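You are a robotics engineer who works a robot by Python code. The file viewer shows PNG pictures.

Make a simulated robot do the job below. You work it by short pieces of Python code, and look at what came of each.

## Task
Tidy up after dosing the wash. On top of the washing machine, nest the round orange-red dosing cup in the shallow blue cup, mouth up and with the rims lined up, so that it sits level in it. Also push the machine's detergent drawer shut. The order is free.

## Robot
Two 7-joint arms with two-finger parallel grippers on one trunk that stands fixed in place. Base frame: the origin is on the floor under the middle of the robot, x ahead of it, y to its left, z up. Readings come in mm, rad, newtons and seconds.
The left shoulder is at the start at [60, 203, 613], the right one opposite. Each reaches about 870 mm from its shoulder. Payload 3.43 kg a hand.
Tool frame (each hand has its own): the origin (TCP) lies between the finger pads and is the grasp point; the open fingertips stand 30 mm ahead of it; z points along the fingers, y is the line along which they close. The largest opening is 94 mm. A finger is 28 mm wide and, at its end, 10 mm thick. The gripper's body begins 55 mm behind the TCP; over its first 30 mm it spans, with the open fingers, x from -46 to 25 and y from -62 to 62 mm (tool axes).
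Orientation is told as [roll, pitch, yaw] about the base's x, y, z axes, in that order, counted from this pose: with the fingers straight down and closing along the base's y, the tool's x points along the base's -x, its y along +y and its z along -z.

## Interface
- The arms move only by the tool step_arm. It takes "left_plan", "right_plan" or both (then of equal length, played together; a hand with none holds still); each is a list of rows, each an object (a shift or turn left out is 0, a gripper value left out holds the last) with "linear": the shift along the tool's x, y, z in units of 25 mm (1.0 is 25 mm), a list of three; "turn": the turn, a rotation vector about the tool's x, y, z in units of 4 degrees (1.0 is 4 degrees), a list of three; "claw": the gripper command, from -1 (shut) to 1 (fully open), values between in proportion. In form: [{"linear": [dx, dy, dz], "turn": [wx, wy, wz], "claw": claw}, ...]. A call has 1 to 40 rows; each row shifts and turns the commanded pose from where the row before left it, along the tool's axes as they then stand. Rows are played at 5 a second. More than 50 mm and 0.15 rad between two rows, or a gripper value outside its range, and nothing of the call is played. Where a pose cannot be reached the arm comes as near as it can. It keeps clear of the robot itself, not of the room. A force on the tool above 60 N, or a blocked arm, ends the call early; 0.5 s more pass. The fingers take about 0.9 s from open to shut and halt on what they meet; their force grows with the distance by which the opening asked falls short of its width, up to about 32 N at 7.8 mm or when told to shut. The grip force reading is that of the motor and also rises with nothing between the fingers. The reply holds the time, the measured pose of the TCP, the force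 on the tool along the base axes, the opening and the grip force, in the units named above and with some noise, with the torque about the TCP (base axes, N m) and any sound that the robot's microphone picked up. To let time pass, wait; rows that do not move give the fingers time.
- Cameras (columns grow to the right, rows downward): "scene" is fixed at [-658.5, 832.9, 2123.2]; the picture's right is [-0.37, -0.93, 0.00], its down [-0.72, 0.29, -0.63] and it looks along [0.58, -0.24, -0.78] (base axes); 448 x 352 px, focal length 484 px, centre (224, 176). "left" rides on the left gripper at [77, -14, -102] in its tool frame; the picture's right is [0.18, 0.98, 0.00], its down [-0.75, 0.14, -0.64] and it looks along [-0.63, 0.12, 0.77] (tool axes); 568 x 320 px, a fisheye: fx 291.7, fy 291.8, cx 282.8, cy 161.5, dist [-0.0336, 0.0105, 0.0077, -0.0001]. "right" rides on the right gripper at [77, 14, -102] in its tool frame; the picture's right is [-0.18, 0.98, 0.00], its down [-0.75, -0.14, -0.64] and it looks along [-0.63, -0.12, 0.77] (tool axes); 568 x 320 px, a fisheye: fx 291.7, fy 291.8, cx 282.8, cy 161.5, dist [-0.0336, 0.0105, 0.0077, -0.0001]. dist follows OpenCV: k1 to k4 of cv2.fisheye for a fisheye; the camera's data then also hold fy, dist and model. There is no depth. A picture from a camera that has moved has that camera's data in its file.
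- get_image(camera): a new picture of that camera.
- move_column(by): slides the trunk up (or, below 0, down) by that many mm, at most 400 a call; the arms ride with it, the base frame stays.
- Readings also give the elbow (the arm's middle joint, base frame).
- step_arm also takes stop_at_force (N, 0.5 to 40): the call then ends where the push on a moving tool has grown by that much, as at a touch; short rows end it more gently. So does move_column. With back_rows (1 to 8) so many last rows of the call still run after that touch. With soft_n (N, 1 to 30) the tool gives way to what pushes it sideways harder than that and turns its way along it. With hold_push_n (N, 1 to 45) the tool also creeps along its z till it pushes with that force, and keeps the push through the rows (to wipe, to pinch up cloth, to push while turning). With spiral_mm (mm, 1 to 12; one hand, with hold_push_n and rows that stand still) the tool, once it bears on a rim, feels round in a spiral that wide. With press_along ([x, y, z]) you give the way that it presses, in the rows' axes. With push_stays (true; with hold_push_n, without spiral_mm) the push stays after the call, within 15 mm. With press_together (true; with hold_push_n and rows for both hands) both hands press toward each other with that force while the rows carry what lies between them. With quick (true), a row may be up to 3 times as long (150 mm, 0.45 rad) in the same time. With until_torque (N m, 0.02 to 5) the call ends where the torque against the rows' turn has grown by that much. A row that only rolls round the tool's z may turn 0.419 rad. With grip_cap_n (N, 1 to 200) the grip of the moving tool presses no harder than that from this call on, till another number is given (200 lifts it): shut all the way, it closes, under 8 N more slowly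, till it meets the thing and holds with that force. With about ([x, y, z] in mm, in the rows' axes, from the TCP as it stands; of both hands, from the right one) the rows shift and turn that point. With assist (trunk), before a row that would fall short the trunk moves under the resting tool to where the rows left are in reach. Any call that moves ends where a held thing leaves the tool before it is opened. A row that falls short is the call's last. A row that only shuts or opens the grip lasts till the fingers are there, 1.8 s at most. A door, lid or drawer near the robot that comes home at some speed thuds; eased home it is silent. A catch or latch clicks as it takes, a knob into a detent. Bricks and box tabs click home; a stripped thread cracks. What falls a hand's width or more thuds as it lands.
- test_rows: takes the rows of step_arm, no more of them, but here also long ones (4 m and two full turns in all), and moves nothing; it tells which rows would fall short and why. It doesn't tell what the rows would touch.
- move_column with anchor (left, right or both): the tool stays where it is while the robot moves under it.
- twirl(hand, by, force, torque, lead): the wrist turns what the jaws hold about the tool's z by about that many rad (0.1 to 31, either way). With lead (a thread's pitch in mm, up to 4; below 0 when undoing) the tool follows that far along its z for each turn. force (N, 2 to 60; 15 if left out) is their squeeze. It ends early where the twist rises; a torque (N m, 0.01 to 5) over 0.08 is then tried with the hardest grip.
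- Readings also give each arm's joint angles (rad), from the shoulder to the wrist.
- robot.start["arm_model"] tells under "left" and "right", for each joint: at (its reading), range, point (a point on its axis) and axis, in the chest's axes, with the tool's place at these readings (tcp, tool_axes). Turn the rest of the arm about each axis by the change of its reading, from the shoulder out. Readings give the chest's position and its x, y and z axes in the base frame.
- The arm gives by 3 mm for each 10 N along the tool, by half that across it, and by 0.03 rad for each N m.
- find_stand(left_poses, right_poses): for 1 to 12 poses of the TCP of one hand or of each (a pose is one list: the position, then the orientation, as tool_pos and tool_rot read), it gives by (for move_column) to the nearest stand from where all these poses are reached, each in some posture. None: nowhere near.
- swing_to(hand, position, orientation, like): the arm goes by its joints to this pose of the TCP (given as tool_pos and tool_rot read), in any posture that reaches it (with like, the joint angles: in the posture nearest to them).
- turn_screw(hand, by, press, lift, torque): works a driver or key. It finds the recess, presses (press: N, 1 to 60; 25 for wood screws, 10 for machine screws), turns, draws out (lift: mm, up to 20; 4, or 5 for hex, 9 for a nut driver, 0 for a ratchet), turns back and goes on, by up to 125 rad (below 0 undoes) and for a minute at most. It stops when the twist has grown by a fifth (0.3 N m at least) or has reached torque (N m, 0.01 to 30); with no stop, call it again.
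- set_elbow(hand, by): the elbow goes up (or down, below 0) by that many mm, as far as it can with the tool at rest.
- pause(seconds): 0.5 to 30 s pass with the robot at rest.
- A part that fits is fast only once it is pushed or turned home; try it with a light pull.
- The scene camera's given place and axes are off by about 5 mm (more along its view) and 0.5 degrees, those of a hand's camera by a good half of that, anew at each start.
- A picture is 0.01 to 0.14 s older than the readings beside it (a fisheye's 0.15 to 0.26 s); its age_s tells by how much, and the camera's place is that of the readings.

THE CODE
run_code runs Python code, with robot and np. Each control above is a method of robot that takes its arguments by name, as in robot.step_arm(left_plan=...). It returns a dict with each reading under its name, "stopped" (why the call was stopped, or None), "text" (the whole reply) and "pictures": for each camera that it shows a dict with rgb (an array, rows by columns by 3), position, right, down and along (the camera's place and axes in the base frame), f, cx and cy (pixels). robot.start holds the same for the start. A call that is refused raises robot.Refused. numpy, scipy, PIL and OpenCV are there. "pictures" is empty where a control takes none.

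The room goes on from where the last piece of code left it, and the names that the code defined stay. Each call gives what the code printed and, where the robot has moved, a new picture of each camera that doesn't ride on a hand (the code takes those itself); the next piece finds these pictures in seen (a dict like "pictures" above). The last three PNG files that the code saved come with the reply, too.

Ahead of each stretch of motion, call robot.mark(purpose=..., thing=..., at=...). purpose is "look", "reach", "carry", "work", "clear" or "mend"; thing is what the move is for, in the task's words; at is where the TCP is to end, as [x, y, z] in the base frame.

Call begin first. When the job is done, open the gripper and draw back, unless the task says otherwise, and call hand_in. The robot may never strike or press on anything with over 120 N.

Request:
begin()

```text
The code runs in /workdir/runs/start0.
t: 0.0
left_tool_pos: [425.0, 203.2, 856.3]
left_tool_rot: [0.0, 0.003, 0.0]
left_force: [-0.4, 0.2, 0.1]
left_torque: [0.03, -0.02, -0.02]
left_opening: 93.8
left_grip_force: 0.0
left_joint angles: [-0.367, 0.152, 0.042, 1.251, -0.342, 1.866, 0.33]
left_elbow: [143.0, 285.5, 937.5]
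right_tool_pos: [424.6, -201.7, 858.1]
right_tool_rot: [0.001, 0.001, 0.0]
right_force: [0.5, -0.4, 0.1]
right_torque: [-0.04, -0.01, 0.03]
right_opening: 94.1
right_grip_force: 0.0
right_joint angles: [-0.862, 0.175, -0.565, 1.248, -0.251, 1.841, 0.243]
right_elbow: [133.6, -263.7, 945.2]
trunk travel left (down, up): [-168.0, 82.0]
chest position: [-0.3, 0.6, 612.3]
chest axes: [[1.0, 0.0, -0.0019], [0.0, 1.0, -0.0001], [0.0019, 0.0001, 1.0]]
at 0 s; pictures: scene
```

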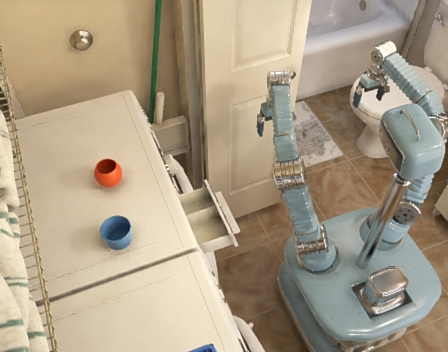

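```python
from PIL import Image
import json
print({k:v for k,v in robot.start.items() if k not in('pictures','text')})
P={}
for c in ['scene','left','right']:
    r=robot.get_image(camera=c)
    p=r['pictures'][c]; P[c]=p
    print(c,{k:v for k,v in p.items() if k!='rgb'})
    im=Image.fromarray(p['rgb']); s=3 if c=='scene' else 2
    im.resize((im.width*s,im.height*s),Image.LANCZOS).save(f'{c}0.png')
```

```text
{'stopped': None, 't': 0.0, 'left_tool_pos': [425.0, 203.2, 856.3], 'left_tool_rot': [0.0, 0.003, 0.0], 'left_force': [-0.4, 0.2, 0.1], 'left_torque': [0.03, -0.02, -0.02], 'left_opening': 93.8, 'left_grip_force': 0.0, 'left_joint angles': [-0.367, 0.152, 0.042, 1.251, -0.342, 1.866, 0.33], 'left_elbow': [143.0, 285.5, 937.5], 'right_tool_pos': [424.6, -201.7, 858.1], 'right_tool_rot': [0.001, 0.001, 0.0], 'right_force': [0.5, -0.4, 0.1], 'right_torque': [-0.04, -0.01, 0.03], 'right_opening': 94.1, 'right_grip_force': 0.0, 'right_joint angles': [-0.862, 0.175, -0.565, 1.248, -0.251, 1.841, 0.243], 'right_elbow': [133.6, -263.7, 945.2], 'trunk travel left (down, up)': [-168.0, 82.0], 'chest position': [-0.3, 0.6, 612.3], 'chest axes': [[1.0, 0.0, -0.0019], [0.0, 1.0, -0.0001], [0.0019, 0.0001, 1.0]], 'arm_model': {'left': {'at': [-0.36704, 0.15167, 0.04224, 1.25158, -0.34208, 1.86488, 0.33004], 'range': [[-2.25147, 2.25147], [-1.46608, 2.05949], [-2.56563, 2.56563], [0.03491, 2.56563], [-2.86234, 2.86234], [-2.00713, 2.00713], [-3.00197, 3.00197]], 'point': [[59.1, 147.3, -150.9], [58.8, 202.8, 1.2], [73.2, 232.4, 98.7], [139.8, 286.2, 326.2], [225.9, 269.6, 388.7], [420.8, 202.8, 451.7], [421.0, 202.8, 381.7]], 'axis': [[-0.0018, 0.3428, 0.9394], [0.3594, 0.8768, -0.3193], [-0.1393, -0.2879, -0.9475], [0.3981, 0.8598, -0.3198], [-0.9047, 0.3101, -0.2924], [0.324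, 0.9461, 0.001], [-0.0028, -0.0001, 1.0]], 'slides': [False, False, False, False, False, False, False], 'tcp': [421.4, 202.8, 246.7], 'tool_axes': [[-1.0, -0.0001, -0.0028], [-0.0001, 1.0, 0.0001], [0.0028, 0.0001, -1.0]]}, 'right': {'at': [-0.86272, 0.17383, -0.56636, 1.24861, -0.25115, 1.84132, 0.2419], 'range': [[-2.25147, 2.25147], [-1.46608, 2.05949], [-2.56563, 2.56563], [0.03491, 2.56563], [-2.86234, 2.86234], [-2.00713, 2.00713], [-3.00197, 3.00197]], 'point': [[59.1, -147.4, -150.9], [58.8, -202.9, 1.2], [70.2, -224.9, 101.1], [131.4, -264.9, 332.8], [219.0, -252.6, 394.3], [420.3, -202.8, 452.7], [420.6, -202.8, 382.7]], 'axis': [[0.0018, 0.343, -0.9394], [-0.7601, 0.6109, 0.2216], [0.1106, -0.2144, 0.9705], [-0.2978, 0.9244, 0.2382], [0.9345, 0.2312, 0.2708], [-0.2399, 0.9708, -0.0011], [0.0038, -0.0002, -1.0]], 'slides': [False, False, False, False, False, False, False], 'tcp': [421.1, -202.8, 247.7], 'tool_axes': [[-1.0, -0.0003, -0.0038], [-0.0003, 1.0, -0.0002], [0.0038, -0.0002, -1.0]]}}}
scene {'position': array([-658.5,  832.9, 2123.2]), 'right': array([-0.3746, -0.9272,  0.    ]), 'down': array([-0.7211,  0.2914, -0.6285]), 'along': array([ 0.5828, -0.2355, -0.7778]), 'f': 483.6, 'cx': 224.0, 'cy': 176.0, 'age_s': 0.029}
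left {'position': array([347.4, 190.4, 958.8]), 'right': array([-1.848e-01,  9.828e-01,  4.000e-04]), 'down': array([0.7541, 0.1416, 0.6412]), 'along': array([ 0.6301,  0.1188, -0.7673]), 'f': 291.7, 'cx': 282.8, 'cy': 161.5, 'fy': 291.8, 'dist': array([-0.0336,  0.0105,  0.0077, -0.0001]), 'model': 'fisheye', 'age_s': 0.194}
right {'position': array([ 346.8, -188. ,  958.3]), 'right': array([1.829e-01, 9.832e-01, 2.000e-04]), 'down': array([ 0.7535, -0.1403,  0.6422]), 'along': array([ 0.6315, -0.1173, -0.7666]), 'f': 291.7, 'cx': 282.8, 'cy': 161.5, 'fy': 291.8, 'dist': array([-0.0336,  0.0105,  0.0077, -0.0001]), 'model': 'fisheye', 'age_s': 0.193}
at 0 s; pictures: scene0.png, left0.png, right0.png
```

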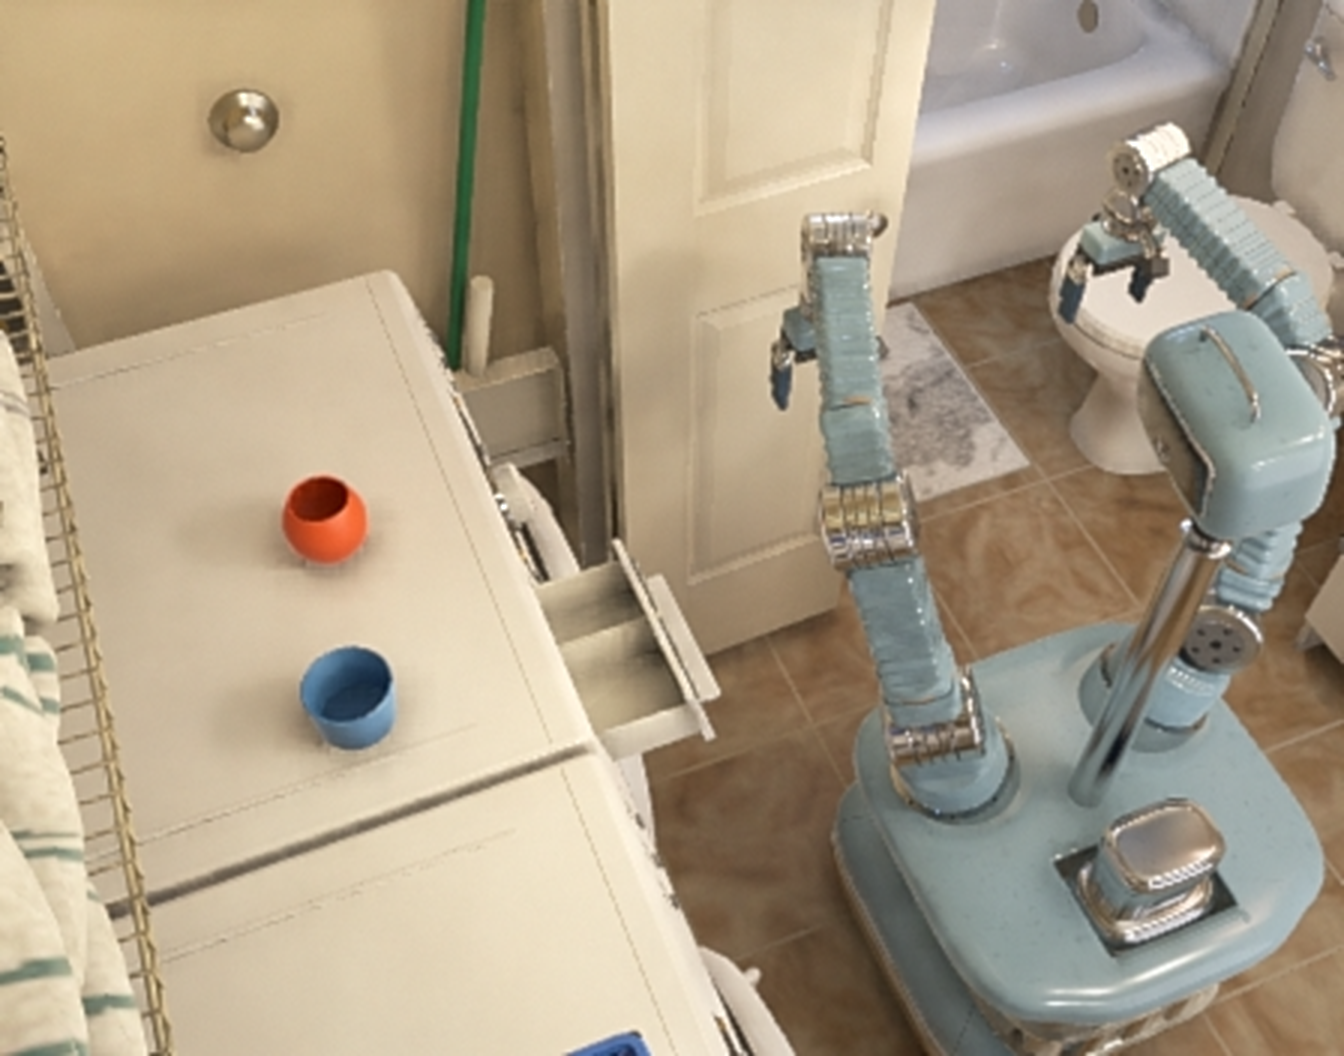

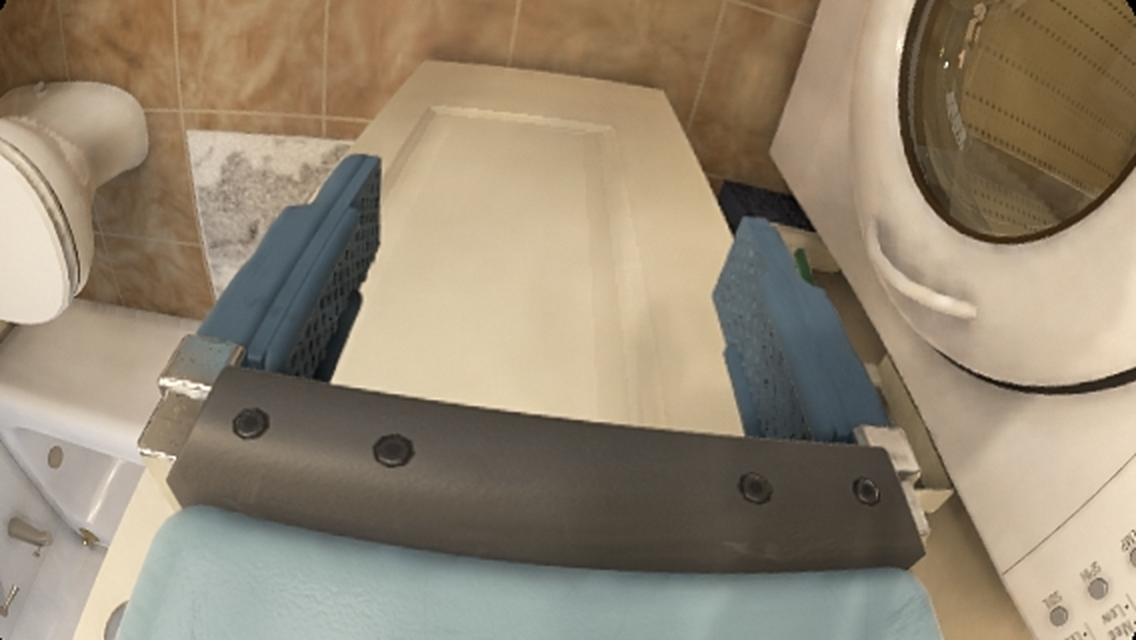

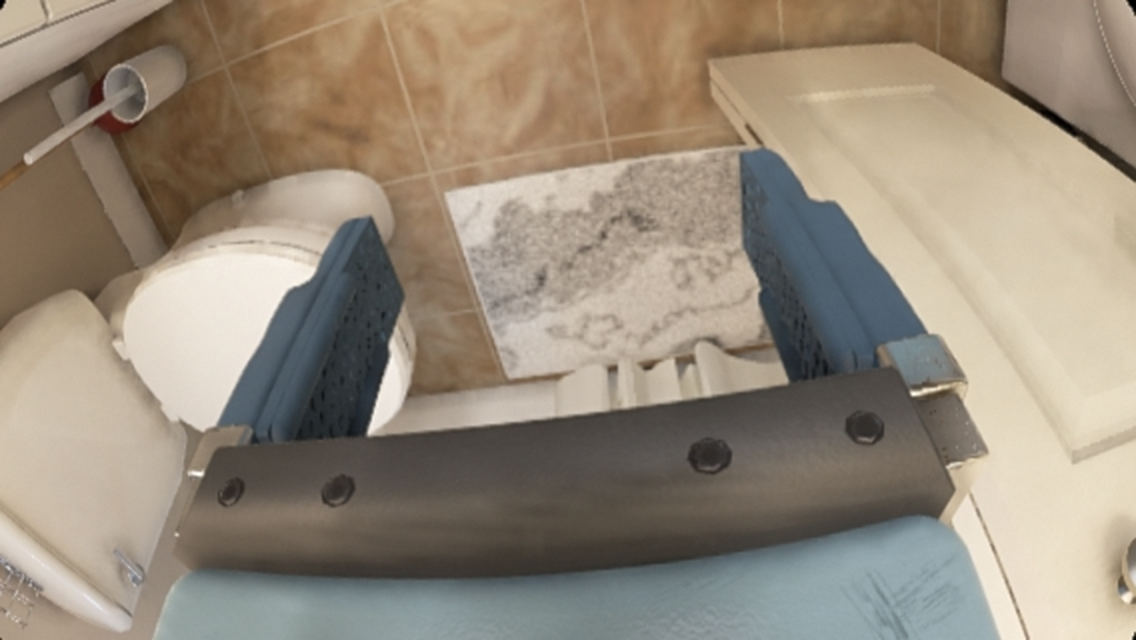

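```python
import cv2
from scipy.spatial.transform import Rotation as Rot
def ray(p,u,v):
    if p.get('model')=='fisheye':
        K=np.array([[p['f'],0,p['cx']],[0,p['fy'],p['cy']],[0,0,1]])
        x,y=cv2.fisheye.undistortPoints(np.array([[[u,v]]],float),K,np.array(p['dist']))[0,0]
    else:
        x,y=(u-p['cx'])/p['f'],(v-p['cy'])/p['f']
    d=np.array(p['along'])+x*np.array(p['right'])+y*np.array(p['down'])
    return np.array(p['position'],float),d/np.linalg.norm(d)
def proj(p,X):
    X=np.atleast_2d(np.array(X,float))-p['position']
    c=np.stack([X@p['right'],X@p['down'],X@p['along']],1)
    if p.get('model')=='fisheye':
        r=np.hypot(c[:,0],c[:,1]); th=np.arctan2(r,c[:,2]); k=p['dist']
        td=th*(1+k[0]*th**2+k[1]*th**4+k[2]*th**6+k[3]*th**8)
        return np.stack([p['cx']+p['f']*td*c[:,0]/r,p['cy']+p['fy']*td*c[:,1]/r],1)
    return np.stack([p['cx']+p['f']*c[:,0]/c[:,2],p['cy']+p['f']*c[:,1]/c[:,2]],1)
def hit(p,u,v,z,ax=2):
    o,d=ray(p,u,v); return o+d*(z-o[ax])/d[ax]
def avg(c,n=8):
    ps=[robot.get_image(camera=c)['pictures'][c] for i in range(n)]
    p=dict(ps[-1]); p['rgb']=np.mean([q['rgb'] for q in ps],0).round().astype(np.uint8)
    for k in ['position','right','down','along']: p[k]=np.mean([q[k] for q in ps],0)
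    return p
def crop(p,box,s,name):
    im=Image.fromarray(p['rgb']).crop(box); im=im.resize((im.width*s,im.height*s),Image.BICUBIC); im.save(name); return im
S0=avg('scene')
crop(S0,(80,145,150,260),10,'a.png')
crop(S0,(150,150,260,270),9,'b.png')
for z in [850,900,950,1000]:
    print(z,[hit(S0,u,v,z).round() for u,v in [(108,180),(117,240),(131,90),(199,248),(50,298),(17,122)]])
for (u,v) in [(385,77),(410,5),(500,285)]:
    print(ray(P['left'],u,v), hit(P['left'],u,v,0))
print(hit(P['right'],502,38,0))
```

```text
850 [array([426., 816., 850.]), array([185., 845., 850.]), array([838., 625., 850.]), array([ 64., 622., 850.]), array([  70., 1066.,  850.]), array([ 823., 1065.,  850.])]
900 [array([383., 816., 900.]), array([152., 845., 900.]), array([780., 633., 900.]), array([ 36., 631., 900.]), array([  41., 1057.,  900.]), array([ 765., 1056.,  900.])]
950 [array([340., 817., 950.]), array([119., 844., 950.]), array([721., 641., 950.]), array([  8., 639., 950.]), array([  13., 1048.,  950.]), array([ 707., 1047.,  950.])]
1000 [array([ 298.,  818., 1000.]), array([  85.,  844., 1000.]), array([ 662.,  649., 1000.]), array([ -21.,  647., 1000.]), array([ -16., 1039., 1000.]), array([ 649., 1037., 1000.])]
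(array([347.4, 190.4, 958.8]), array([ 0.29017419,  0.40137478, -0.86873311])) [667.6583265  633.38776679   0.        ]
(array([347.4, 190.4, 958.8]), array([ 0.02953851,  0.41963963, -0.90721004])) [378.6182609 633.9031108   0.       ]
(array([347.4, 190.4, 958.8]), array([ 0.56815893,  0.78340719, -0.25192976])) [2509.71217038 3171.90885871    0.        ]
[663.77088583 644.40680336   0.        ]
at 0 s; pictures: a.png, b.png
```

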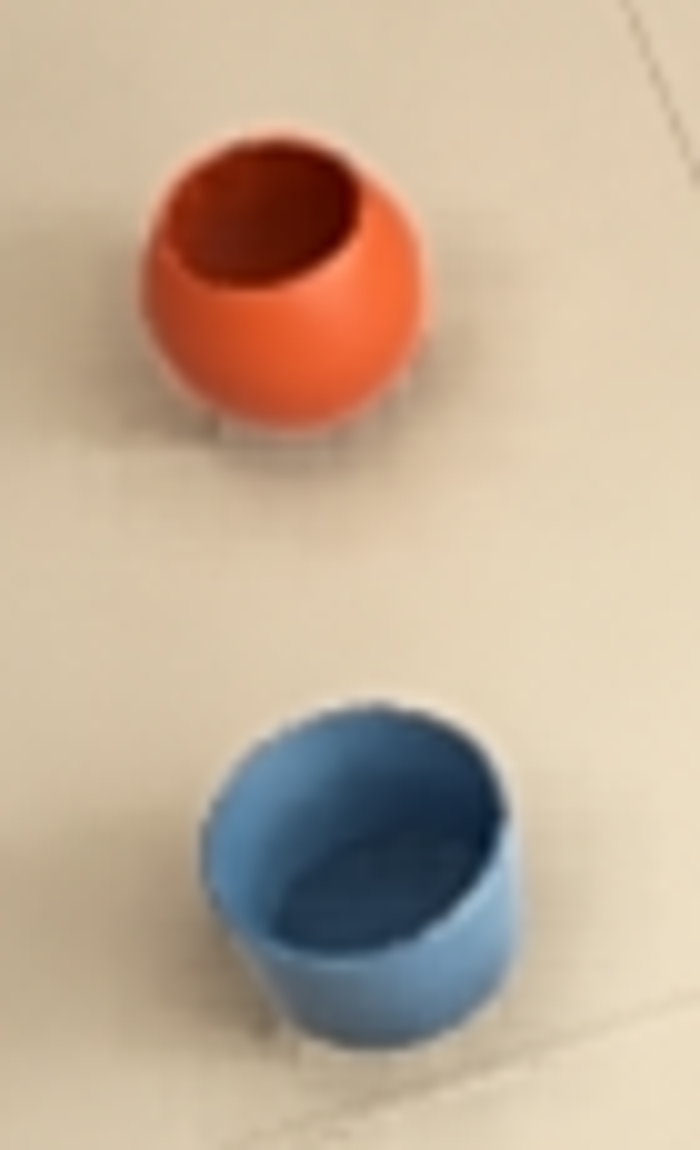

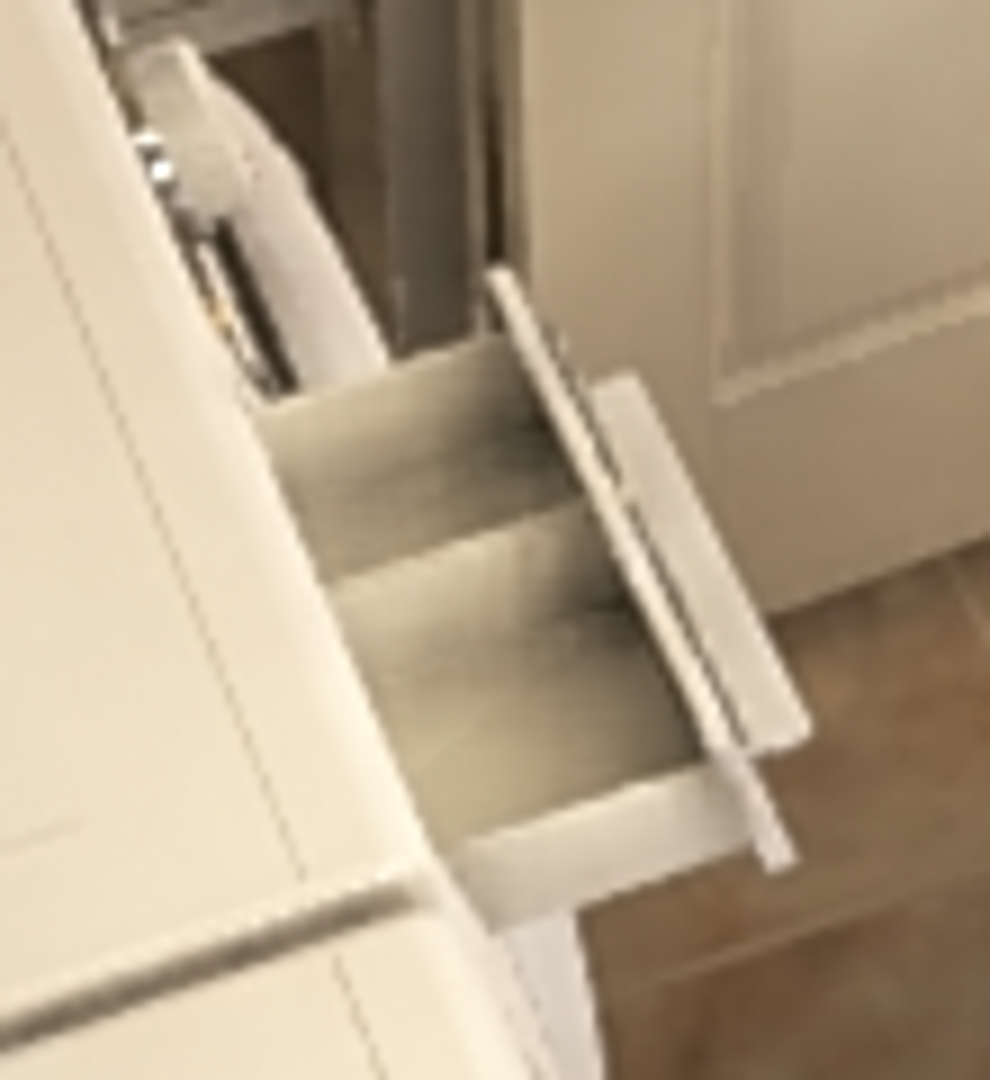

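```python
for z in [930,950,970]:
    print(z,[hit(S0,150+u/9,150+v/9,z).round() for u,v in [(495,270),(722,752),(780,865),(635,372),(812,735),(590,390),(750,755),(445,848),(265,410)]])
from scipy.optimize import least_squares
def circ_fit(p,pts,z):
    X=np.array([hit(p,u,v,z)[:2] for u,v in pts])
    r=least_squares(lambda q:np.hypot(*(X-q[:2]).T)-q[2],[*X.mean(0),30]); return r.x.round(1),np.abs(r.fun).max().round(1)
f=lambda L:[(80+u/10,145+v/10) for u,v in L]
blue=f([(201,860),(225,785),(290,725),(370,703),(450,722),(508,800),(485,880),(420,935),(330,960),(245,940)])
om=f([(160,225),(190,165),(270,135),(340,155),(365,200),(330,262),(250,292),(185,273)])
for z in [1035,1045,1055,1065]: print(z,circ_fit(S0,blue,z),circ_fit(S0,om,z))
ob=f([(141,290),(160,365),(220,417),(290,433),(360,410),(410,355),(426,290),(410,220),(150,240)])
D=np.array([ray(S0,u,v)[1] for u,v in ob])
for z in [1020,1030,1040]:
    r=least_squares(lambda q:np.linalg.norm(np.cross(D,np.array([q[0],q[1],z])-S0['position']),axis=1)-q[2],[280,818,40]);print(z,r.x,r.fun.round(1))
AM=robot.start['arm_model']['left']
def fk(q,chest=np.array([-0.3,0.6,612.3]),full=False):
    R=np.eye(3);t=np.zeros(3);pts=[]
    for i in range(7):
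        a=np.array(AM['axis'][i]);a=a/np.linalg.norm(a);p=np.array(AM['point'][i])
        pts.append(R@p+t+chest)
        Ri=Rot.from_rotvec(a*(q[i]-AM['at'][i])).as_matrix()
        t=R@(p-Ri@p)+t;R=R@Ri
    T=R@np.array(AM['tcp'])+t+chest;A=R@np.array(AM['tool_axes']).T
    return (T,A,np.array(pts)) if full else (T,A)
R0=np.diag([-1.,1,-1])
def rpy2R(r): return Rot.from_euler('xyz',r).as_matrix()@R0
def R2rpy(R): return Rot.from_matrix(R@R0).as_euler('xyz')
def toolR(az,dn,roll=0):
    az,dn=np.radians([az,dn]); z=np.array([np.cos(az)*np.cos(dn),np.sin(az)*np.cos(dn),-np.sin(dn)])
    x=np.array([np.cos(az)*np.sin(dn),np.sin(az)*np.sin(dn),np.cos(dn)]);y=np.cross(z,x)
    return np.stack([x,y,z],1)@Rot.from_euler('z',roll,degrees=True).as_matrix()
print(proj(S0,[[425,203+52,826],[424.6,-201.7+52,828],[424.6,-201.7-52,828]])*3)
for dn in [0,10,20,25,30,35]:
    print(dn,robot.find_stand(left_poses=[[275,818,1030,*R2rpy(toolR(72,dn))],[60,845,1060,*R2rpy(toolR(90,dn))]])['text'])
```

```text
930 [array([243., 533., 930.]), array([ 30., 535., 930.]), array([-15., 534., 930.]), array([183., 504., 930.]), array([ 25., 506., 930.]), array([182., 522., 930.]), array([ 26., 527., 930.]), array([ 30., 630., 930.]), array([215., 627., 930.])]
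950 [array([228., 538., 950.]), array([ 19., 540., 950.]), array([-26., 539., 950.]), array([169., 510., 950.]), array([ 14., 511., 950.]), array([168., 527., 950.]), array([ 14., 532., 950.]), array([ 19., 633., 950.]), array([201., 631., 950.])]
970 [array([213., 543., 970.]), array([  7., 545., 970.]), array([-37., 544., 970.]), array([155., 515., 970.]), array([  2., 517., 970.]), array([153., 532., 970.]), array([  3., 537., 970.]), array([  7., 637., 970.]), array([186., 634., 970.])]
1035 (array([100.3, 838. ,  40.3]), np.float64(1.3)) (array([321. , 810.8,  29.9]), np.float64(0.4))
1045 (array([ 93.3, 838. ,  39.9]), np.float64(1.3)) (array([312. , 811. ,  29.7]), np.float64(0.4))
1055 (array([ 86.3, 837.9,  39.6]), np.float64(1.3)) (array([303. , 811.2,  29.4]), np.float64(0.4))
1065 (array([ 79.3, 837.9,  39.2]), np.float64(1.3)) (array([294. , 811.4,  29.1]), np.float64(0.4))
1020 [301.92694693 811.46043885  41.16227998] [-0.4  0.3 -0.   0.5 -0.1 -0.5 -0.4  0.7 -0.1]
1030 [293.22111861 811.65477875  40.78916278] [-0.4  0.3 -0.   0.5 -0.1 -0.5 -0.4  0.7 -0.1]
1040 [284.51529088 811.84911836  40.41604575] [-0.4  0.3 -0.   0.5 -0.1 -0.5 -0.4  0.7 -0.1]
[[ 778.12376511  418.22422372]
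 [1064.04710451  331.47130073]
 [1132.82235718  310.80445895]]
solution.py:74: UserWarning: Gimbal lock detected. Setting third angle to zero since it is not possible to uniquely determine all angles.
0 by: 0.0
10 by: None
20 by: None
25 by: None
30 by: None
35 by: None
at 0 s; pictures: scene
```

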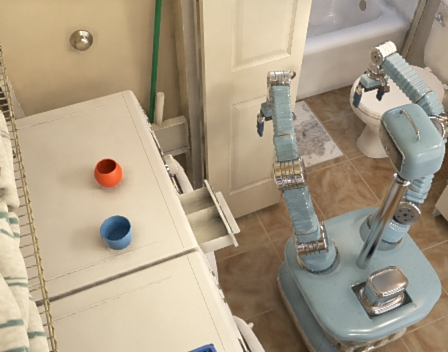

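```python
import warnings; warnings.filterwarnings('ignore')
RG=np.array(AM['range'])
def ik(T,A,q0,dz=0,w=0.02,m=0.03):
    ch=np.array([-0.3,0.6,612.3+dz])
    def res(q):
        t,a=fk(q,ch); return np.r_[(t-T)/10,Rot.from_matrix(a@A.T).as_rotvec()*30,w*(q-q0)]
    r=least_squares(res,np.clip(q0,RG[:,0]+m+1e-3,RG[:,1]-m-1e-3),bounds=(RG[:,0]+m,RG[:,1]-m),max_nfev=60)
    return r.x,np.linalg.norm(r.fun[:6]),fk(r.x,ch,True)[2]
rng=np.random.default_rng(0)
for T,az in [([293,812,1030],70),([90,838,1060],88)]:
  for dn in [10,20,30]:
    print(T,dn,robot.find_stand(left_poses=[[*T,*R2rpy(toolR(az,dn))]])['text'],robot.find_stand(left_poses=[[*T,*R2rpy(toolR(az,dn,180))]])['text'])
    for i in range(5):
        q0=np.array(AM['at'])+rng.normal(size=7)*[.5,.3,1,.2,2,1,2]
        q,e,pts=ik(np.array(T),toolR(az,dn),q0,80)
        if e<0.05: print('   ',q.round(2),pts[3].round(),pts[5].round())
```

```text
[293, 812, 1030] 10 by: None by: None
    [-0.48  0.19 -1.79  1.21  0.26  0.24  2.97] [ 125.  324. 1010.] [ 224.  622. 1066.]
    [-0.03  0.64 -2.13  1.21 -1.51 -0.68 -0.86] [249. 325. 954.] [ 224.  622. 1066.]
    [-0.4  -0.06 -1.31  1.21 -1.    0.35 -2.4 ] [  60.  356. 1003.] [ 224.  622. 1066.]
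    [ 0.85 -0.01 -0.16  1.21 -0.79  0.3  -2.53] [  74.  347. 1007.] [ 224.  622. 1066.]
    [-0.48 -0.09 -1.35  1.21 -1.08  0.38 -2.36] [  54.  361. 1001.] [ 224.  622. 1066.]
[293, 812, 1030] 20 by: None by: None
    [-2.2  -1.01  0.07  1.01  2.8   1.56  2.97] [217. 484. 818.] [ 227.  631. 1100.]
    [-0.08  0.4  -1.82  1.    0.85  0.67  2.72] [186. 336. 985.] [ 227.  631. 1100.]
    [-0.15  0.24 -1.57  1.01  0.34  0.57  2.97] [144. 340. 998.] [ 227.  631. 1100.]
[293, 812, 1030] 30 by: None by: None
    [ 0.94  0.19 -0.07  0.68  2.83 -0.93  0.13] [114. 394. 976.] [ 232.  645. 1133.]
    [ 1.59  0.27  1.05  0.68 -0.89  1.03 -2.84] [ 88. 417. 963.] [ 232.  645. 1133.]
    [-1.46 -0.47 -1.39  0.68 -1.54  1.24 -2.75] [ 77. 452. 932.] [ 232.  645. 1133.]
    [ 0.94  0.19 -0.07  0.68  2.83 -0.93  0.13] [114. 394. 976.] [ 232.  645. 1133.]
    [ 0.29  0.35 -1.39  0.68  0.55  0.96  2.97] [165. 378. 971.] [ 232.  645. 1133.]
[90, 838, 1060] 10 by: None by: None
    [-2.22 -0.92  0.47  1.17  2.38  1.32  2.65] [198. 482. 841.] [  83.  636. 1096.]
    [ 0.17 -0.2  -0.98  1.17 -0.95  0.44 -2.5 ] [   5.  341. 1006.] [  83.  636. 1096.]
    [ 0.   -0.26 -1.03  1.17  2.01 -0.5   0.73] [-13. 348. 999.] [  83.  636. 1096.]
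[90, 838, 1060] 20 by: None by: None
    [-0.04 -0.06 -1.4   0.94 -0.3   0.65 -2.97] [  47.  355. 1003.] [  83.  645. 1130.]
    [-0.54 -0.41 -1.1   0.94 -1.34  0.95 -2.6 ] [-31. 399. 964.] [  83.  645. 1130.]
    [-0.02  0.12 -1.75  0.94 -2.83 -0.65 -0.14] [  93.  354. 1002.] [  83.  645. 1130.]
    [-0.47 -0.36 -1.17  0.94 -1.2   0.88 -2.62] [-22. 389. 973.] [  83.  645. 1130.]
[90, 838, 1060] 30 by: None by: None
    [-1.15 -0.54 -0.91  0.54 -1.89  1.4  -2.85] [ 21. 453. 929.] [  84.  661. 1163.]
    [-0.99 -0.35 -1.55  0.54 -1.12  1.19 -2.87] [ 26. 424. 957.] [  84.  661. 1163.]
    [ 0.83  0.28 -1.31  0.54  0.69  1.1   2.97] [102. 409. 967.] [  84.  661. 1163.]
    [-1.12 -0.52 -0.98  0.54 -1.81  1.38 -2.84] [ 20. 450. 932.] [  84.  661. 1163.]
    [ 0.83  0.28 -1.31  0.54  0.69  1.1   2.97] [102. 409. 967.] [  84.  661. 1163.]
at 0 s; pictures: scene
```

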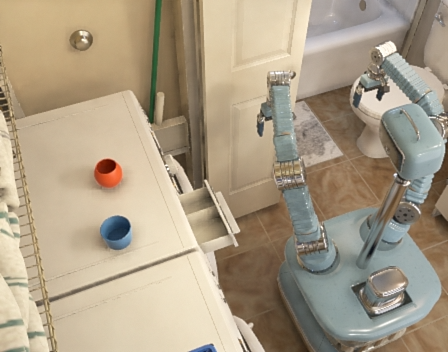

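```python
def rows_from(poses,T0,A0,claws=None):
    rows=[];T,A=np.array(T0,float),A0
    for i,(t,a) in enumerate(poses):
        r={'linear':(A.T@(np.array(t)-T)/25).tolist(),'turn':(np.degrees(Rot.from_matrix(A.T@a).as_rotvec())/4).tolist()}
        if claws is not None and claws[i] is not None: r['claw']=float(claws[i])
        rows.append(r);T,A=np.array(t,float),a
    return rows
T0=np.array(robot.start['left_tool_pos']);A0=rpy2R(robot.start['left_tool_rot'])
print(robot.find_stand(left_poses=[[*T0,0,0,0]]))
for T,az,dn,ro in [([293,812,1030],70,20,0),([293,812,1030],70,20,179),([293,812,1030],70,10,0),([293,812,1030],70,2,0),([100,480,920],90,10,0),([100,480,920],90,10,179)]:
    print(T,az,dn,ro,R2rpy(toolR(az,dn,ro)).round(2),robot.find_stand(left_poses=[[*T,*R2rpy(toolR(az,dn,ro))]])['text'])
    print(robot.test_rows(left_plan=rows_from([(T,toolR(az,dn,ro))],T0,A0))['text'])
```

```text
{'stopped': None, 'text': 'by: 0.0', 'by': 0.0, 'pictures': {}}
[293, 812, 1030] 70 20 0 [ 0.    1.22 -1.92] by: None
left hand would fall short: row 1 (row 1: joint 7 at its end (1 is at the shoulder); short by 17.0 mm and 0.052 rad; the last pose is in reach with the trunk moved by 50.0 mm; with assist the robot looks for a place from which the rows are in reach)
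[293, 812, 1030] 70 20 179 [-0.05 -1.22  1.27] by: None
left hand would fall short: row 1 (row 1: the arm is stretched; short by 13.0 mm and 0.035 rad; the last pose is in reach with the trunk moved by 50.0 mm; with assist the robot looks for a place from which the rows are in reach)
[293, 812, 1030] 70 10 0 [-0.    1.4  -1.92] by: None
every row is in reach
[293, 812, 1030] 70 2 0 [ 0.    1.54 -1.92] by: 0.0
every row is in reach
[100, 480, 920] 90 10 0 [ 0.    1.4  -1.57] by: 0.0
left hand would fall short: row 1 (row 1: joint 3 at its end (1 is at the shoulder); short by 102.0 mm and 0.454 rad; another posture of the arm reaches the last pose; with assist the robot looks for a place from which the rows are in reach)
[100, 480, 920] 90 10 179 [-0.1  -1.4   1.67] by: 0.0
every row is in reach
at 0 s; pictures: scene
```

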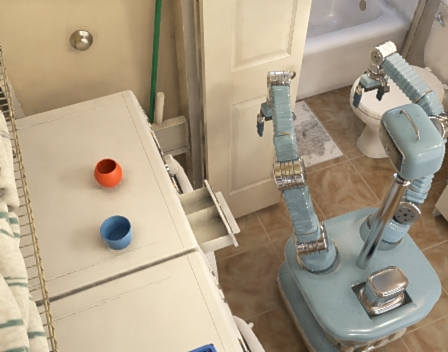

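```python
from scipy.spatial.transform import Slerp
from scipy.interpolate import CubicSpline
def path(T0,A0,way,n,ease=True):
    Ts=np.array([T0]+[w[0] for w in way],float);As=Rot.from_matrix([A0]+[w[1] for w in way])
    d=np.r_[0,np.cumsum(np.linalg.norm(np.diff(Ts,axis=0),axis=1)+1e-3)];d/=d[-1]
    s=np.arange(1,n+1)/n
    if ease: s=0.35*s+0.65*(3*s**2-2*s**3)
    s=np.clip(s,0,1);cs=CubicSpline(d,Ts,bc_type='natural');sl=Slerp(d,As)
    return [(cs(x),sl(x).as_matrix()) for x in s]
for az,dn in [(90,15),(90,20),(90,30),(90,40),(100,20),(100,30)]:
    A=toolR(az,dn)
    ps=path(T0,A0,[([123,410,930],A)],20)+[([123,470,920],A),([123,520,920],A),([123,575,920],A),([123,540,930],A),([123,560,1000],A),([130,680,1010],toolR(90,20)),([255,710,990],toolR(72,20)),([293,812,950],toolR(72,20)),([293,812,1010],toolR(72,20)),([90,838,1020],toolR(85,20)),([90,838,980],toolR(85,20))]
    print(az,dn,robot.test_rows(left_plan=rows_from(ps,T0,A0))['text'])
    q=np.array(AM['at'])
    for i,(t,a) in enumerate(ps):
        q,e,pts=ik(np.array(t),a,q)
        if i in(19,22,27,30): print('    ',i,q.round(2),round(e,2),pts[3].round())
```

```text
90 15 left hand would fall short: row 17, 18, 19, 20, 21, 22, 23, 24, 25, 26, 27, 28, 29, 30, 31 (row 17: joint 1, 3 at its end (1 is at the shoulder); short by 11.0 mm and 0.052 rad; another posture of the arm reaches the last pose; with assist the robot looks for a place from which the rows are in reach)
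     19 [-2.22  1.04 -2.54  2.14 -1.03  1.25 -1.88] 5.57 [-96.  49. 881.]
     22 [-1.16  0.85 -2.54  2.01 -0.72  0.37 -2.01] 10.09 [172.  90. 919.]
     27 [-1.21 -0.11 -2.01  1.   -0.83  0.66 -2.65] 0.0 [ 70. 378. 911.]
     30 [-0.29 -0.24 -1.29  0.94 -0.76  0.73 -2.82] 0.0 [ -1. 369. 910.]
90 20 left hand would fall short: row 17, 18, 19, 20, 21, 22, 23, 24, 25, 26, 27, 28, 29, 30, 31 (row 17: joint 1, 3 at its end (1 is at the shoulder); short by 15.0 mm and 0.07 rad; another posture of the arm reaches the last pose; with assist the robot looks for a place from which the rows are in reach)
     19 [-2.22  1.01 -2.54  2.07 -0.96  1.31 -1.93] 5.93 [-92.  58. 888.]
     22 [-1.18  0.81 -2.54  1.91 -0.51  0.5  -2.25] 10.41 [164. 102. 926.]
     27 [-1.21 -0.11 -2.01  1.   -0.83  0.66 -2.65] 0.0 [ 70. 378. 911.]
     30 [-0.29 -0.24 -1.29  0.94 -0.76  0.73 -2.82] 0.0 [ -1. 369. 910.]
90 30 left hand would fall short: row 16, 17, 18, 19, 20, 21, 22, 23, 24, 25, 26, 27, 28, 29, 30, 31 (row 16: joint 1, 3 at its end (1 is at the shoulder); short by 11.0 mm and 0.052 rad; another posture of the arm reaches the last pose; with assist the robot looks for a place from which the rows are in reach)
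     19 [-2.22  0.92 -2.54  1.93 -0.84  1.45 -2.03] 6.7 [-80.  80. 904.]
     22 [-1.15  0.7  -2.54  1.67 -0.25  0.8  -2.58] 10.54 [157. 139. 938.]
     27 [-1.21 -0.11 -2.01  1.   -0.83  0.66 -2.65] 0.0 [ 70. 378. 911.]
     30 [-0.28 -0.23 -1.3   0.94 -0.74  0.73 -2.83] 0.0 [  1. 369. 911.]
90 40 left hand would fall short: row 15, 16, 17, 18, 19, 20, 21, 22, 23, 24, 25, 26, 27, 28, 29, 30, 31 (row 15: joint 1, 3 at its end (1 is at the shoulder); short by 5.0 mm and 0.017 rad; another posture of the arm reaches the last pose; with assist the robot looks for a place from which the rows are in reach)
     19 [-2.22  0.83 -2.54  1.78 -0.75  1.6  -2.09] 7.48 [-66. 105. 920.]
     22 [-1.02  0.57 -2.54  1.39 -0.02  1.12 -2.85] 9.79 [159. 189. 943.]
     27 [-1.21 -0.11 -2.01  1.   -0.83  0.66 -2.65] 0.0 [ 70. 378. 911.]
     30 [-0.28 -0.23 -1.3   0.94 -0.74  0.73 -2.83] 0.0 [  0. 369. 911.]
100 20 left hand would fall short: row 18, 19, 20, 21, 22, 23, 24, 25, 26, 27, 28, 29, 30, 31 (row 18: joint 1, 3 at its end (1 is at the shoulder); short by 14.0 mm and 0.052 rad; another posture of the arm reaches the last pose; with assist the robot looks for a place from which the rows are in reach)
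     19 [-2.22  0.94 -2.54  2.05 -1.03  1.43 -1.84] 3.88 [-83.  74. 900.]
     22 [-1.21  0.79 -2.54  1.87 -0.64  0.64 -2.11] 7.69 [157. 104. 929.]
     27 [-1.21 -0.11 -2.01  1.   -0.83  0.66 -2.65] 0.0 [ 70. 378. 911.]
     30 [-0.29 -0.24 -1.29  0.94 -0.77  0.74 -2.82] 0.0 [ -1. 370. 910.]
100 30 left hand would fall short: row 17, 18, 19, 20, 21, 22, 23, 24, 25, 26, 27, 28, 29, 30, 31 (row 17: joint 1, 3 at its end (1 is at the shoulder); short by 10.0 mm and 0.035 rad; another posture of the arm reaches the last pose; with assist the robot looks for a place from which the rows are in reach)
     19 [-2.22  0.87 -2.54  1.92 -0.91  1.55 -1.91] 4.8 [-73.  94. 913.]
     22 [-1.18  0.7  -2.54  1.68 -0.39  0.87 -2.39] 8.0 [153. 135. 938.]
     27 [-1.21 -0.11 -2.01  1.   -0.83  0.66 -2.65] 0.0 [ 70. 378. 911.]
     30 [-0.29 -0.24 -1.29  0.94 -0.75  0.73 -2.82] 0.0 [ -0. 369. 911.]
at 0 s; pictures: scene
```

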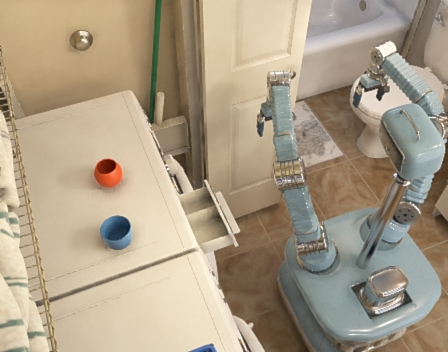

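```python
qs=np.array(AM['at'])
for dn in [20,30]:
  A=toolR(90,dn);Tp=np.array([123,410,925.])
  way=[([123,470,920],A),([123,575,920],A),([123,540,930],A),([123,560,1000],A),([130,680,1010],toolR(90,20)),([255,710,990],toolR(72,20)),([293,812,950],toolR(72,20)),([293,812,1010],toolR(72,20)),([90,838,1020],toolR(85,20)),([90,838,980],toolR(85,20))]
  for j1 in [-0.8,-0.4,0,0.4]:
    for j2 in [-0.5,-0.9]:
        q,e,pts=ik(Tp,A,np.array([j1,j2,0,2.,-1.2,1.5,-1.7]))
        q1=q.copy();mm=9;ee=e;j6=9;el=pts[3]
        line=np.array([fk(qs+(q1-qs)*s)[0] for s in [.25,.5,.75]])
        for t,a in path(Tp,A,way,40,False):
            q,e,pts=ik(t,a,q);mm=min(mm,np.min(np.minimum(q-RG[:,0],RG[:,1]-q)));ee=max(ee,e);j6=min(j6,abs(q[5]))
        print(dn,q1.round(2),el.round(),round(ee,2),round(mm,2),round(j6,2),q.round(2),line.round().tolist())
```

```text
20 [-0.12 -0.76  0.34  2.12 -1.41  1.98 -1.77] [-153.  308.  865.] 1.51 0.03 0.92 [-0.69 -0.55 -0.93  0.94 -1.6   1.08 -2.64] [[358.0, 282.0, 872.0], [287.0, 346.0, 888.0], [208.0, 391.0, 907.0]]
20 [-0.09 -0.77  0.35  2.12 -1.4   1.95 -1.77] [-156.  302.  865.] 1.51 0.03 0.9 [-0.69 -0.55 -0.93  0.94 -1.6   1.08 -2.64] [[359.0, 283.0, 872.0], [288.0, 347.0, 888.0], [208.0, 392.0, 906.0]]
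20 [-0.07 -0.77  0.35  2.12 -1.4   1.94 -1.77] [-157.  298.  866.] 1.51 0.03 0.88 [-0.69 -0.55 -0.93  0.94 -1.6   1.08 -2.64] [[359.0, 283.0, 872.0], [288.0, 348.0, 888.0], [208.0, 393.0, 906.0]]
20 [ 0.01 -0.79  0.37  2.12 -1.37  1.88 -1.78] [-162.  280.  867.] 1.51 0.03 0.81 [-0.69 -0.55 -0.93  0.94 -1.6   1.08 -2.64] [[361.0, 286.0, 872.0], [289.0, 353.0, 887.0], [209.0, 396.0, 905.0]]
20 [ 0.11 -0.82  0.39  2.12 -1.33  1.8  -1.8 ] [-167.  256.  869.] 1.51 0.03 0.66 [-0.69 -0.55 -0.93  0.94 -1.6   1.08 -2.64] [[363.0, 291.0, 871.0], [291.0, 358.0, 886.0], [209.0, 400.0, 904.0]]
20 [ 0.18 -0.84  0.4   2.12 -1.31  1.74 -1.82] [-170.  239.  870.] 1.51 0.03 0.56 [ 2.22  0.7   2.44  0.94 -1.99  1.29 -2.69] [[364.0, 294.0, 871.0], [291.0, 363.0, 885.0], [209.0, 403.0, 904.0]]
20 [ 0.32 -0.89  0.42  2.12 -1.25  1.62 -1.85] [-171.  202.  872.] 1.51 0.03 0.57 [ 2.22  0.7   2.44  0.94 -1.99  1.29 -2.69] [[366.0, 301.0, 870.0], [292.0, 372.0, 884.0], [207.0, 410.0, 903.0]]
20 [ 0.38 -0.91  0.42  2.12 -1.22  1.56 -1.87] [-169.  183.  872.] 1.51 0.03 0.57 [ 2.22  0.7   2.44  0.94 -1.99  1.29 -2.69] [[367.0, 304.0, 870.0], [293.0, 376.0, 884.0], [207.0, 413.0, 903.0]]
30 [-0.06 -0.74  0.33  1.99 -1.27  1.98 -1.8 ] [-148.  299.  873.] 1.51 0.03 0.85 [-0.69 -0.55 -0.93  0.94 -1.6   1.08 -2.64] [[360.0, 281.0, 876.0], [289.0, 344.0, 893.0], [209.0, 389.0, 909.0]]
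30 [-0.06 -0.74  0.33  1.99 -1.27  1.98 -1.8 ] [-148.  299.  873.] 1.51 0.03 0.85 [-0.69 -0.55 -0.93  0.94 -1.6   1.08 -2.64] [[360.0, 281.0, 876.0], [289.0, 344.0, 893.0], [209.0, 389.0, 909.0]]
30 [-0.04 -0.74  0.34  1.99 -1.26  1.96 -1.81] [-149.  294.  874.] 1.51 0.03 0.83 [-0.69 -0.55 -0.93  0.94 -1.6   1.08 -2.64] [[361.0, 282.0, 876.0], [290.0, 345.0, 892.0], [210.0, 390.0, 909.0]]
30 [ 0.09 -0.78  0.36  1.99 -1.22  1.87 -1.84] [-156.  266.  877.] 1.51 0.03 0.65 [-0.69 -0.55 -0.93  0.94 -1.6   1.08 -2.64] [[363.0, 287.0, 875.0], [292.0, 353.0, 890.0], [210.0, 395.0, 907.0]]
30 [ 0.1  -0.78  0.36  1.99 -1.21  1.86 -1.85] [-156.  264.  877.] 1.51 0.03 0.56 [ 2.22  0.7   2.44  0.94 -1.99  1.29 -2.69] [[364.0, 287.0, 875.0], [292.0, 353.0, 890.0], [210.0, 396.0, 907.0]]
30 [ 0.16 -0.79  0.37  1.99 -1.19  1.81 -1.87] [-158.  249.  878.] 1.51 0.03 0.56 [ 2.22  0.7   2.44  0.94 -1.99  1.29 -2.69] [[365.0, 290.0, 874.0], [293.0, 357.0, 890.0], [210.0, 398.0, 907.0]]
30 [ 0.31 -0.84  0.39  1.99 -1.13  1.7  -1.92] [-159.  213.  881.] 1.51 0.03 0.57 [ 2.22  0.7   2.44  0.94 -1.99  1.29 -2.69] [[367.0, 297.0, 874.0], [294.0, 366.0, 888.0], [209.0, 405.0, 906.0]]
30 [ 0.37 -0.86  0.39  1.99 -1.1   1.65 -1.94] [-158.  197.  882.] 1.51 0.03 0.57 [ 2.22  0.7   2.44  0.94 -1.99  1.29 -2.69] [[368.0, 300.0, 873.0], [294.0, 370.0, 888.0], [209.0, 408.0, 905.0]]
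at 0 s; pictures: none, as the robot has not moved
```

```python
def st(r): 
    global last; last=r
    print({k:r[k] for k in r if k.startswith('left') or k in('t','stopped','chest position','trunk travel left (down, up)')})
def cur():
    r=robot.get_image(camera='scene')
    if 'left_tool_pos' not in r: r=last
    return np.array(r['left_tool_pos'],float),rpy2R(r['left_tool_rot'])
def show(c,name,s=2,n=4):
    p=avg(c,n);im=Image.fromarray(p['rgb']);im.resize((im.width*s,im.height*s),Image.LANCZOS).save(name);return p
Tp=np.array([123,430,930.]);A=toolR(90,20)
q,e,pts=ik(Tp,A,np.array([0.03,-0.77,0.35,2.1,-1.35,1.85,-1.78]));print(q,e,pts[3])
robot.mark(purpose='reach',thing='detergent drawer',at=Tp.tolist())
r=robot.swing_to(hand='left',position=Tp.tolist(),orientation=R2rpy(A).tolist(),like=q.tolist());print(r['text']);last=r
L1=show('left','l1.png')
```

```text
[ 0.02158777 -0.7999307   0.31535197  2.09619418 -1.40405371  1.82187362
 -1.82353669] 1.8080561580641063e-06 [-163.61185979  278.80257675  866.72191967]
Traceback (most recent call last):
  File "code8", line 14, in <module>
    r=robot.swing_to(hand='left',position=Tp.tolist(),orientation=R2rpy(A).tolist(),like=q.tolist());print(r['text']);last=r
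Refused: it found no way there; nothing moved
at 0 s; pictures: scene
```

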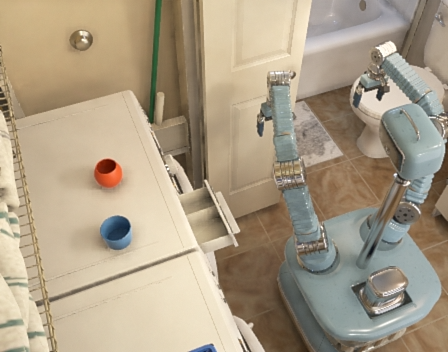

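```python
print(robot.find_stand(left_poses=[[*Tp,*R2rpy(A)]])['text'])
ps=[fk(qs+(q-qs)*s) for s in np.arange(1,21)/20]
print(robot.test_rows(left_plan=rows_from(ps,T0,A0))['text'])
for az,dn in [(90,20),(90,35),(90,50),(110,35),(110,50)]:
  A=toolR(az,dn)
  for mid in [([360,380,900],toolR(45,60,-45)),([360,400,920],toolR(70,40,0)),([330,420,960],toolR(70,50,-20))]:
    ps=path(T0,A0,[mid,([123,440,935],A)],20)+[([123,470,920],A),([123,520,920],A),([123,575,920],A),([123,540,930],A),([123,560,1000],toolR(90,25)),([130,680,1010],toolR(90,20)),([255,710,990],toolR(72,20)),([293,812,950],toolR(72,20)),([293,812,1010],toolR(72,20)),([90,838,1020],toolR(85,20)),([90,838,980],toolR(85,20))]
    print(az,dn,mid[0],robot.test_rows(left_plan=rows_from(ps,T0,A0))['text'])
```

```text
by: 0.0
every row is in reach
90 20 [360, 380, 900] every row is in reach
90 20 [360, 400, 920] every row is in reach
90 20 [330, 420, 960] left hand would fall short: row 14, 15, 16, 17, 18, 19, 20, 21, 22, 23, 24, 25, 26, 27, 28, 29, 30, 31 (row 14: joint 3 at its end (1 is at the shoulder); short by 17.0 mm and 0.035 rad; another posture of the arm reaches the last pose; with assist the robot looks for a place from which the rows are in reach)
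90 35 [360, 380, 900] every row is in reach
90 35 [360, 400, 920] every row is in reach
90 35 [330, 420, 960] left hand would fall short: row 14, 15, 16, 17, 18, 19, 20, 21, 22, 23, 24, 25, 26, 27, 28, 29, 30, 31 (row 14: joint 3 at its end (1 is at the shoulder); short by 19.0 mm and 0.035 rad; another posture of the arm reaches the last pose; with assist the robot looks for a place from which the rows are in reach)
90 50 [360, 380, 900] every row is in reach
90 50 [360, 400, 920] every row is in reach
90 50 [330, 420, 960] left hand would fall short: row 14, 15, 16, 17, 18, 19, 20, 21, 22, 23, 24, 25, 26, 27, 28, 29, 30, 31 (row 14: joint 3 at its end (1 is at the shoulder); short by 21.0 mm and 0.017 rad; another posture of the arm reaches the last pose; with assist the robot looks for a place from which the rows are in reach)
110 35 [360, 380, 900] every row is in reach
110 35 [360, 400, 920] every row is in reach
110 35 [330, 420, 960] left hand would fall short: row 15, 16, 17, 18, 19, 20, 21, 22, 23, 24, 25, 26, 27, 28, 29, 30, 31 (row 15: joint 3 at its end (1 is at the shoulder); short by 7.0 mm and 0.017 rad; another posture of the arm reaches the last pose; with assist the robot looks for a place from which the rows are in reach)
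110 50 [360, 380, 900] left hand would fall short: row 31 (row 31: joint 1, 7 at its end (1 is at the shoulder); short by 42.0 mm and 0.0 rad; another posture of the arm reaches the last pose; with assist the robot looks for a place from which the rows are in reach)
110 50 [360, 400, 920] left hand would fall short: row 31 (row 31: joint 1, 7 at its end (1 is at the shoulder); short by 42.0 mm and 0.0 rad; another posture of the arm reaches the last pose; with assist the robot looks for a place from which the rows are in reach)
110 50 [330, 420, 960] left hand would fall short: row 15, 16, 17, 18, 19, 20, 21, 22, 23, 24, 25, 26, 27, 28, 29 (row 15: joint 3 at its end (1 is at the shoulder); short by 20.0 mm and 0.035 rad; another posture of the arm reaches the last pose; with assist the robot looks for a place from which the rows are in reach)
at 0 s; pictures: scene
```

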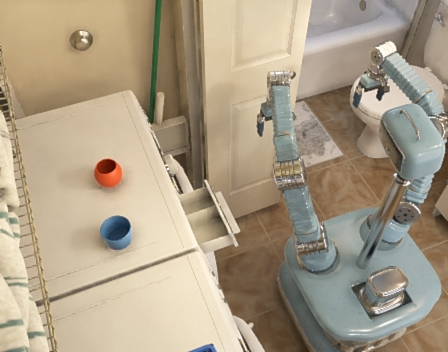

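```python
A=toolR(90,20)
n=20;s=np.arange(1,n+1)/n;s=0.4*s+0.6*(3*s**2-2*s**3)
ps=[fk(qs+(q-qs)*x) for x in s]
rest=[([123,470,920],A),([123,520,920],A),([123,575,920],A),([123,540,930],A),([123,560,1000],toolR(90,20)),([130,680,1010],toolR(90,20)),([255,710,990],toolR(72,20)),([293,812,950],toolR(72,20)),([293,812,1010],toolR(72,20)),([90,838,1020],toolR(85,20)),([90,838,980],toolR(85,20))]
t=robot.test_rows(left_plan=rows_from(ps+rest,T0,A0))['text'];print(t)
if t.startswith('every'):
    robot.mark(purpose='reach',thing='detergent drawer',at=Tp.tolist())
    r=robot.step_arm(left_plan=rows_from(ps,T0,A0));print(r['text']);last=r
    L1=show('left','l1.png')
```

```text
every row is in reach
t: 5.2
left_tool_pos: [120.7, 429.1, 928.3]
left_tool_rot: [0.017, 1.223, -1.557]
left_force: [0.2, -0.2, -0.5]
left_torque: [-0.03, 0.0, -0.03]
left_opening: 93.8
left_grip_force: 0.1
left_joint angles: [0.157, -0.848, 0.34, 2.098, -1.349, 1.709, -1.852]
left_elbow: [-172.4, 242.9, 865.2]
right_tool_pos: [423.2, -203.3, 856.3]
right_tool_rot: [0.001, 0.001, 0.0]
right_force: [0.8, 0.1, 0.0]
right_torque: [0.01, 0.01, 0.0]
right_opening: 94.1
right_grip_force: 0.0
right_joint angles: [-0.86, 0.176, -0.567, 1.246, -0.25, 1.843, 0.239]
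right_elbow: [130.7, -263.6, 943.8]
left joints allow a turn about the tool's z of: [1.047, -5.061]
trunk travel left (down, up): [-168.0, 82.0]
chest position: [0.8, -0.5, 612.5]
chest axes: [[1.0, 0.0, -0.0007], [0.0, 1.0, -0.0001], [0.0007, 0.0001, 1.0]]
at 5 s; pictures: scene, l1.png
```

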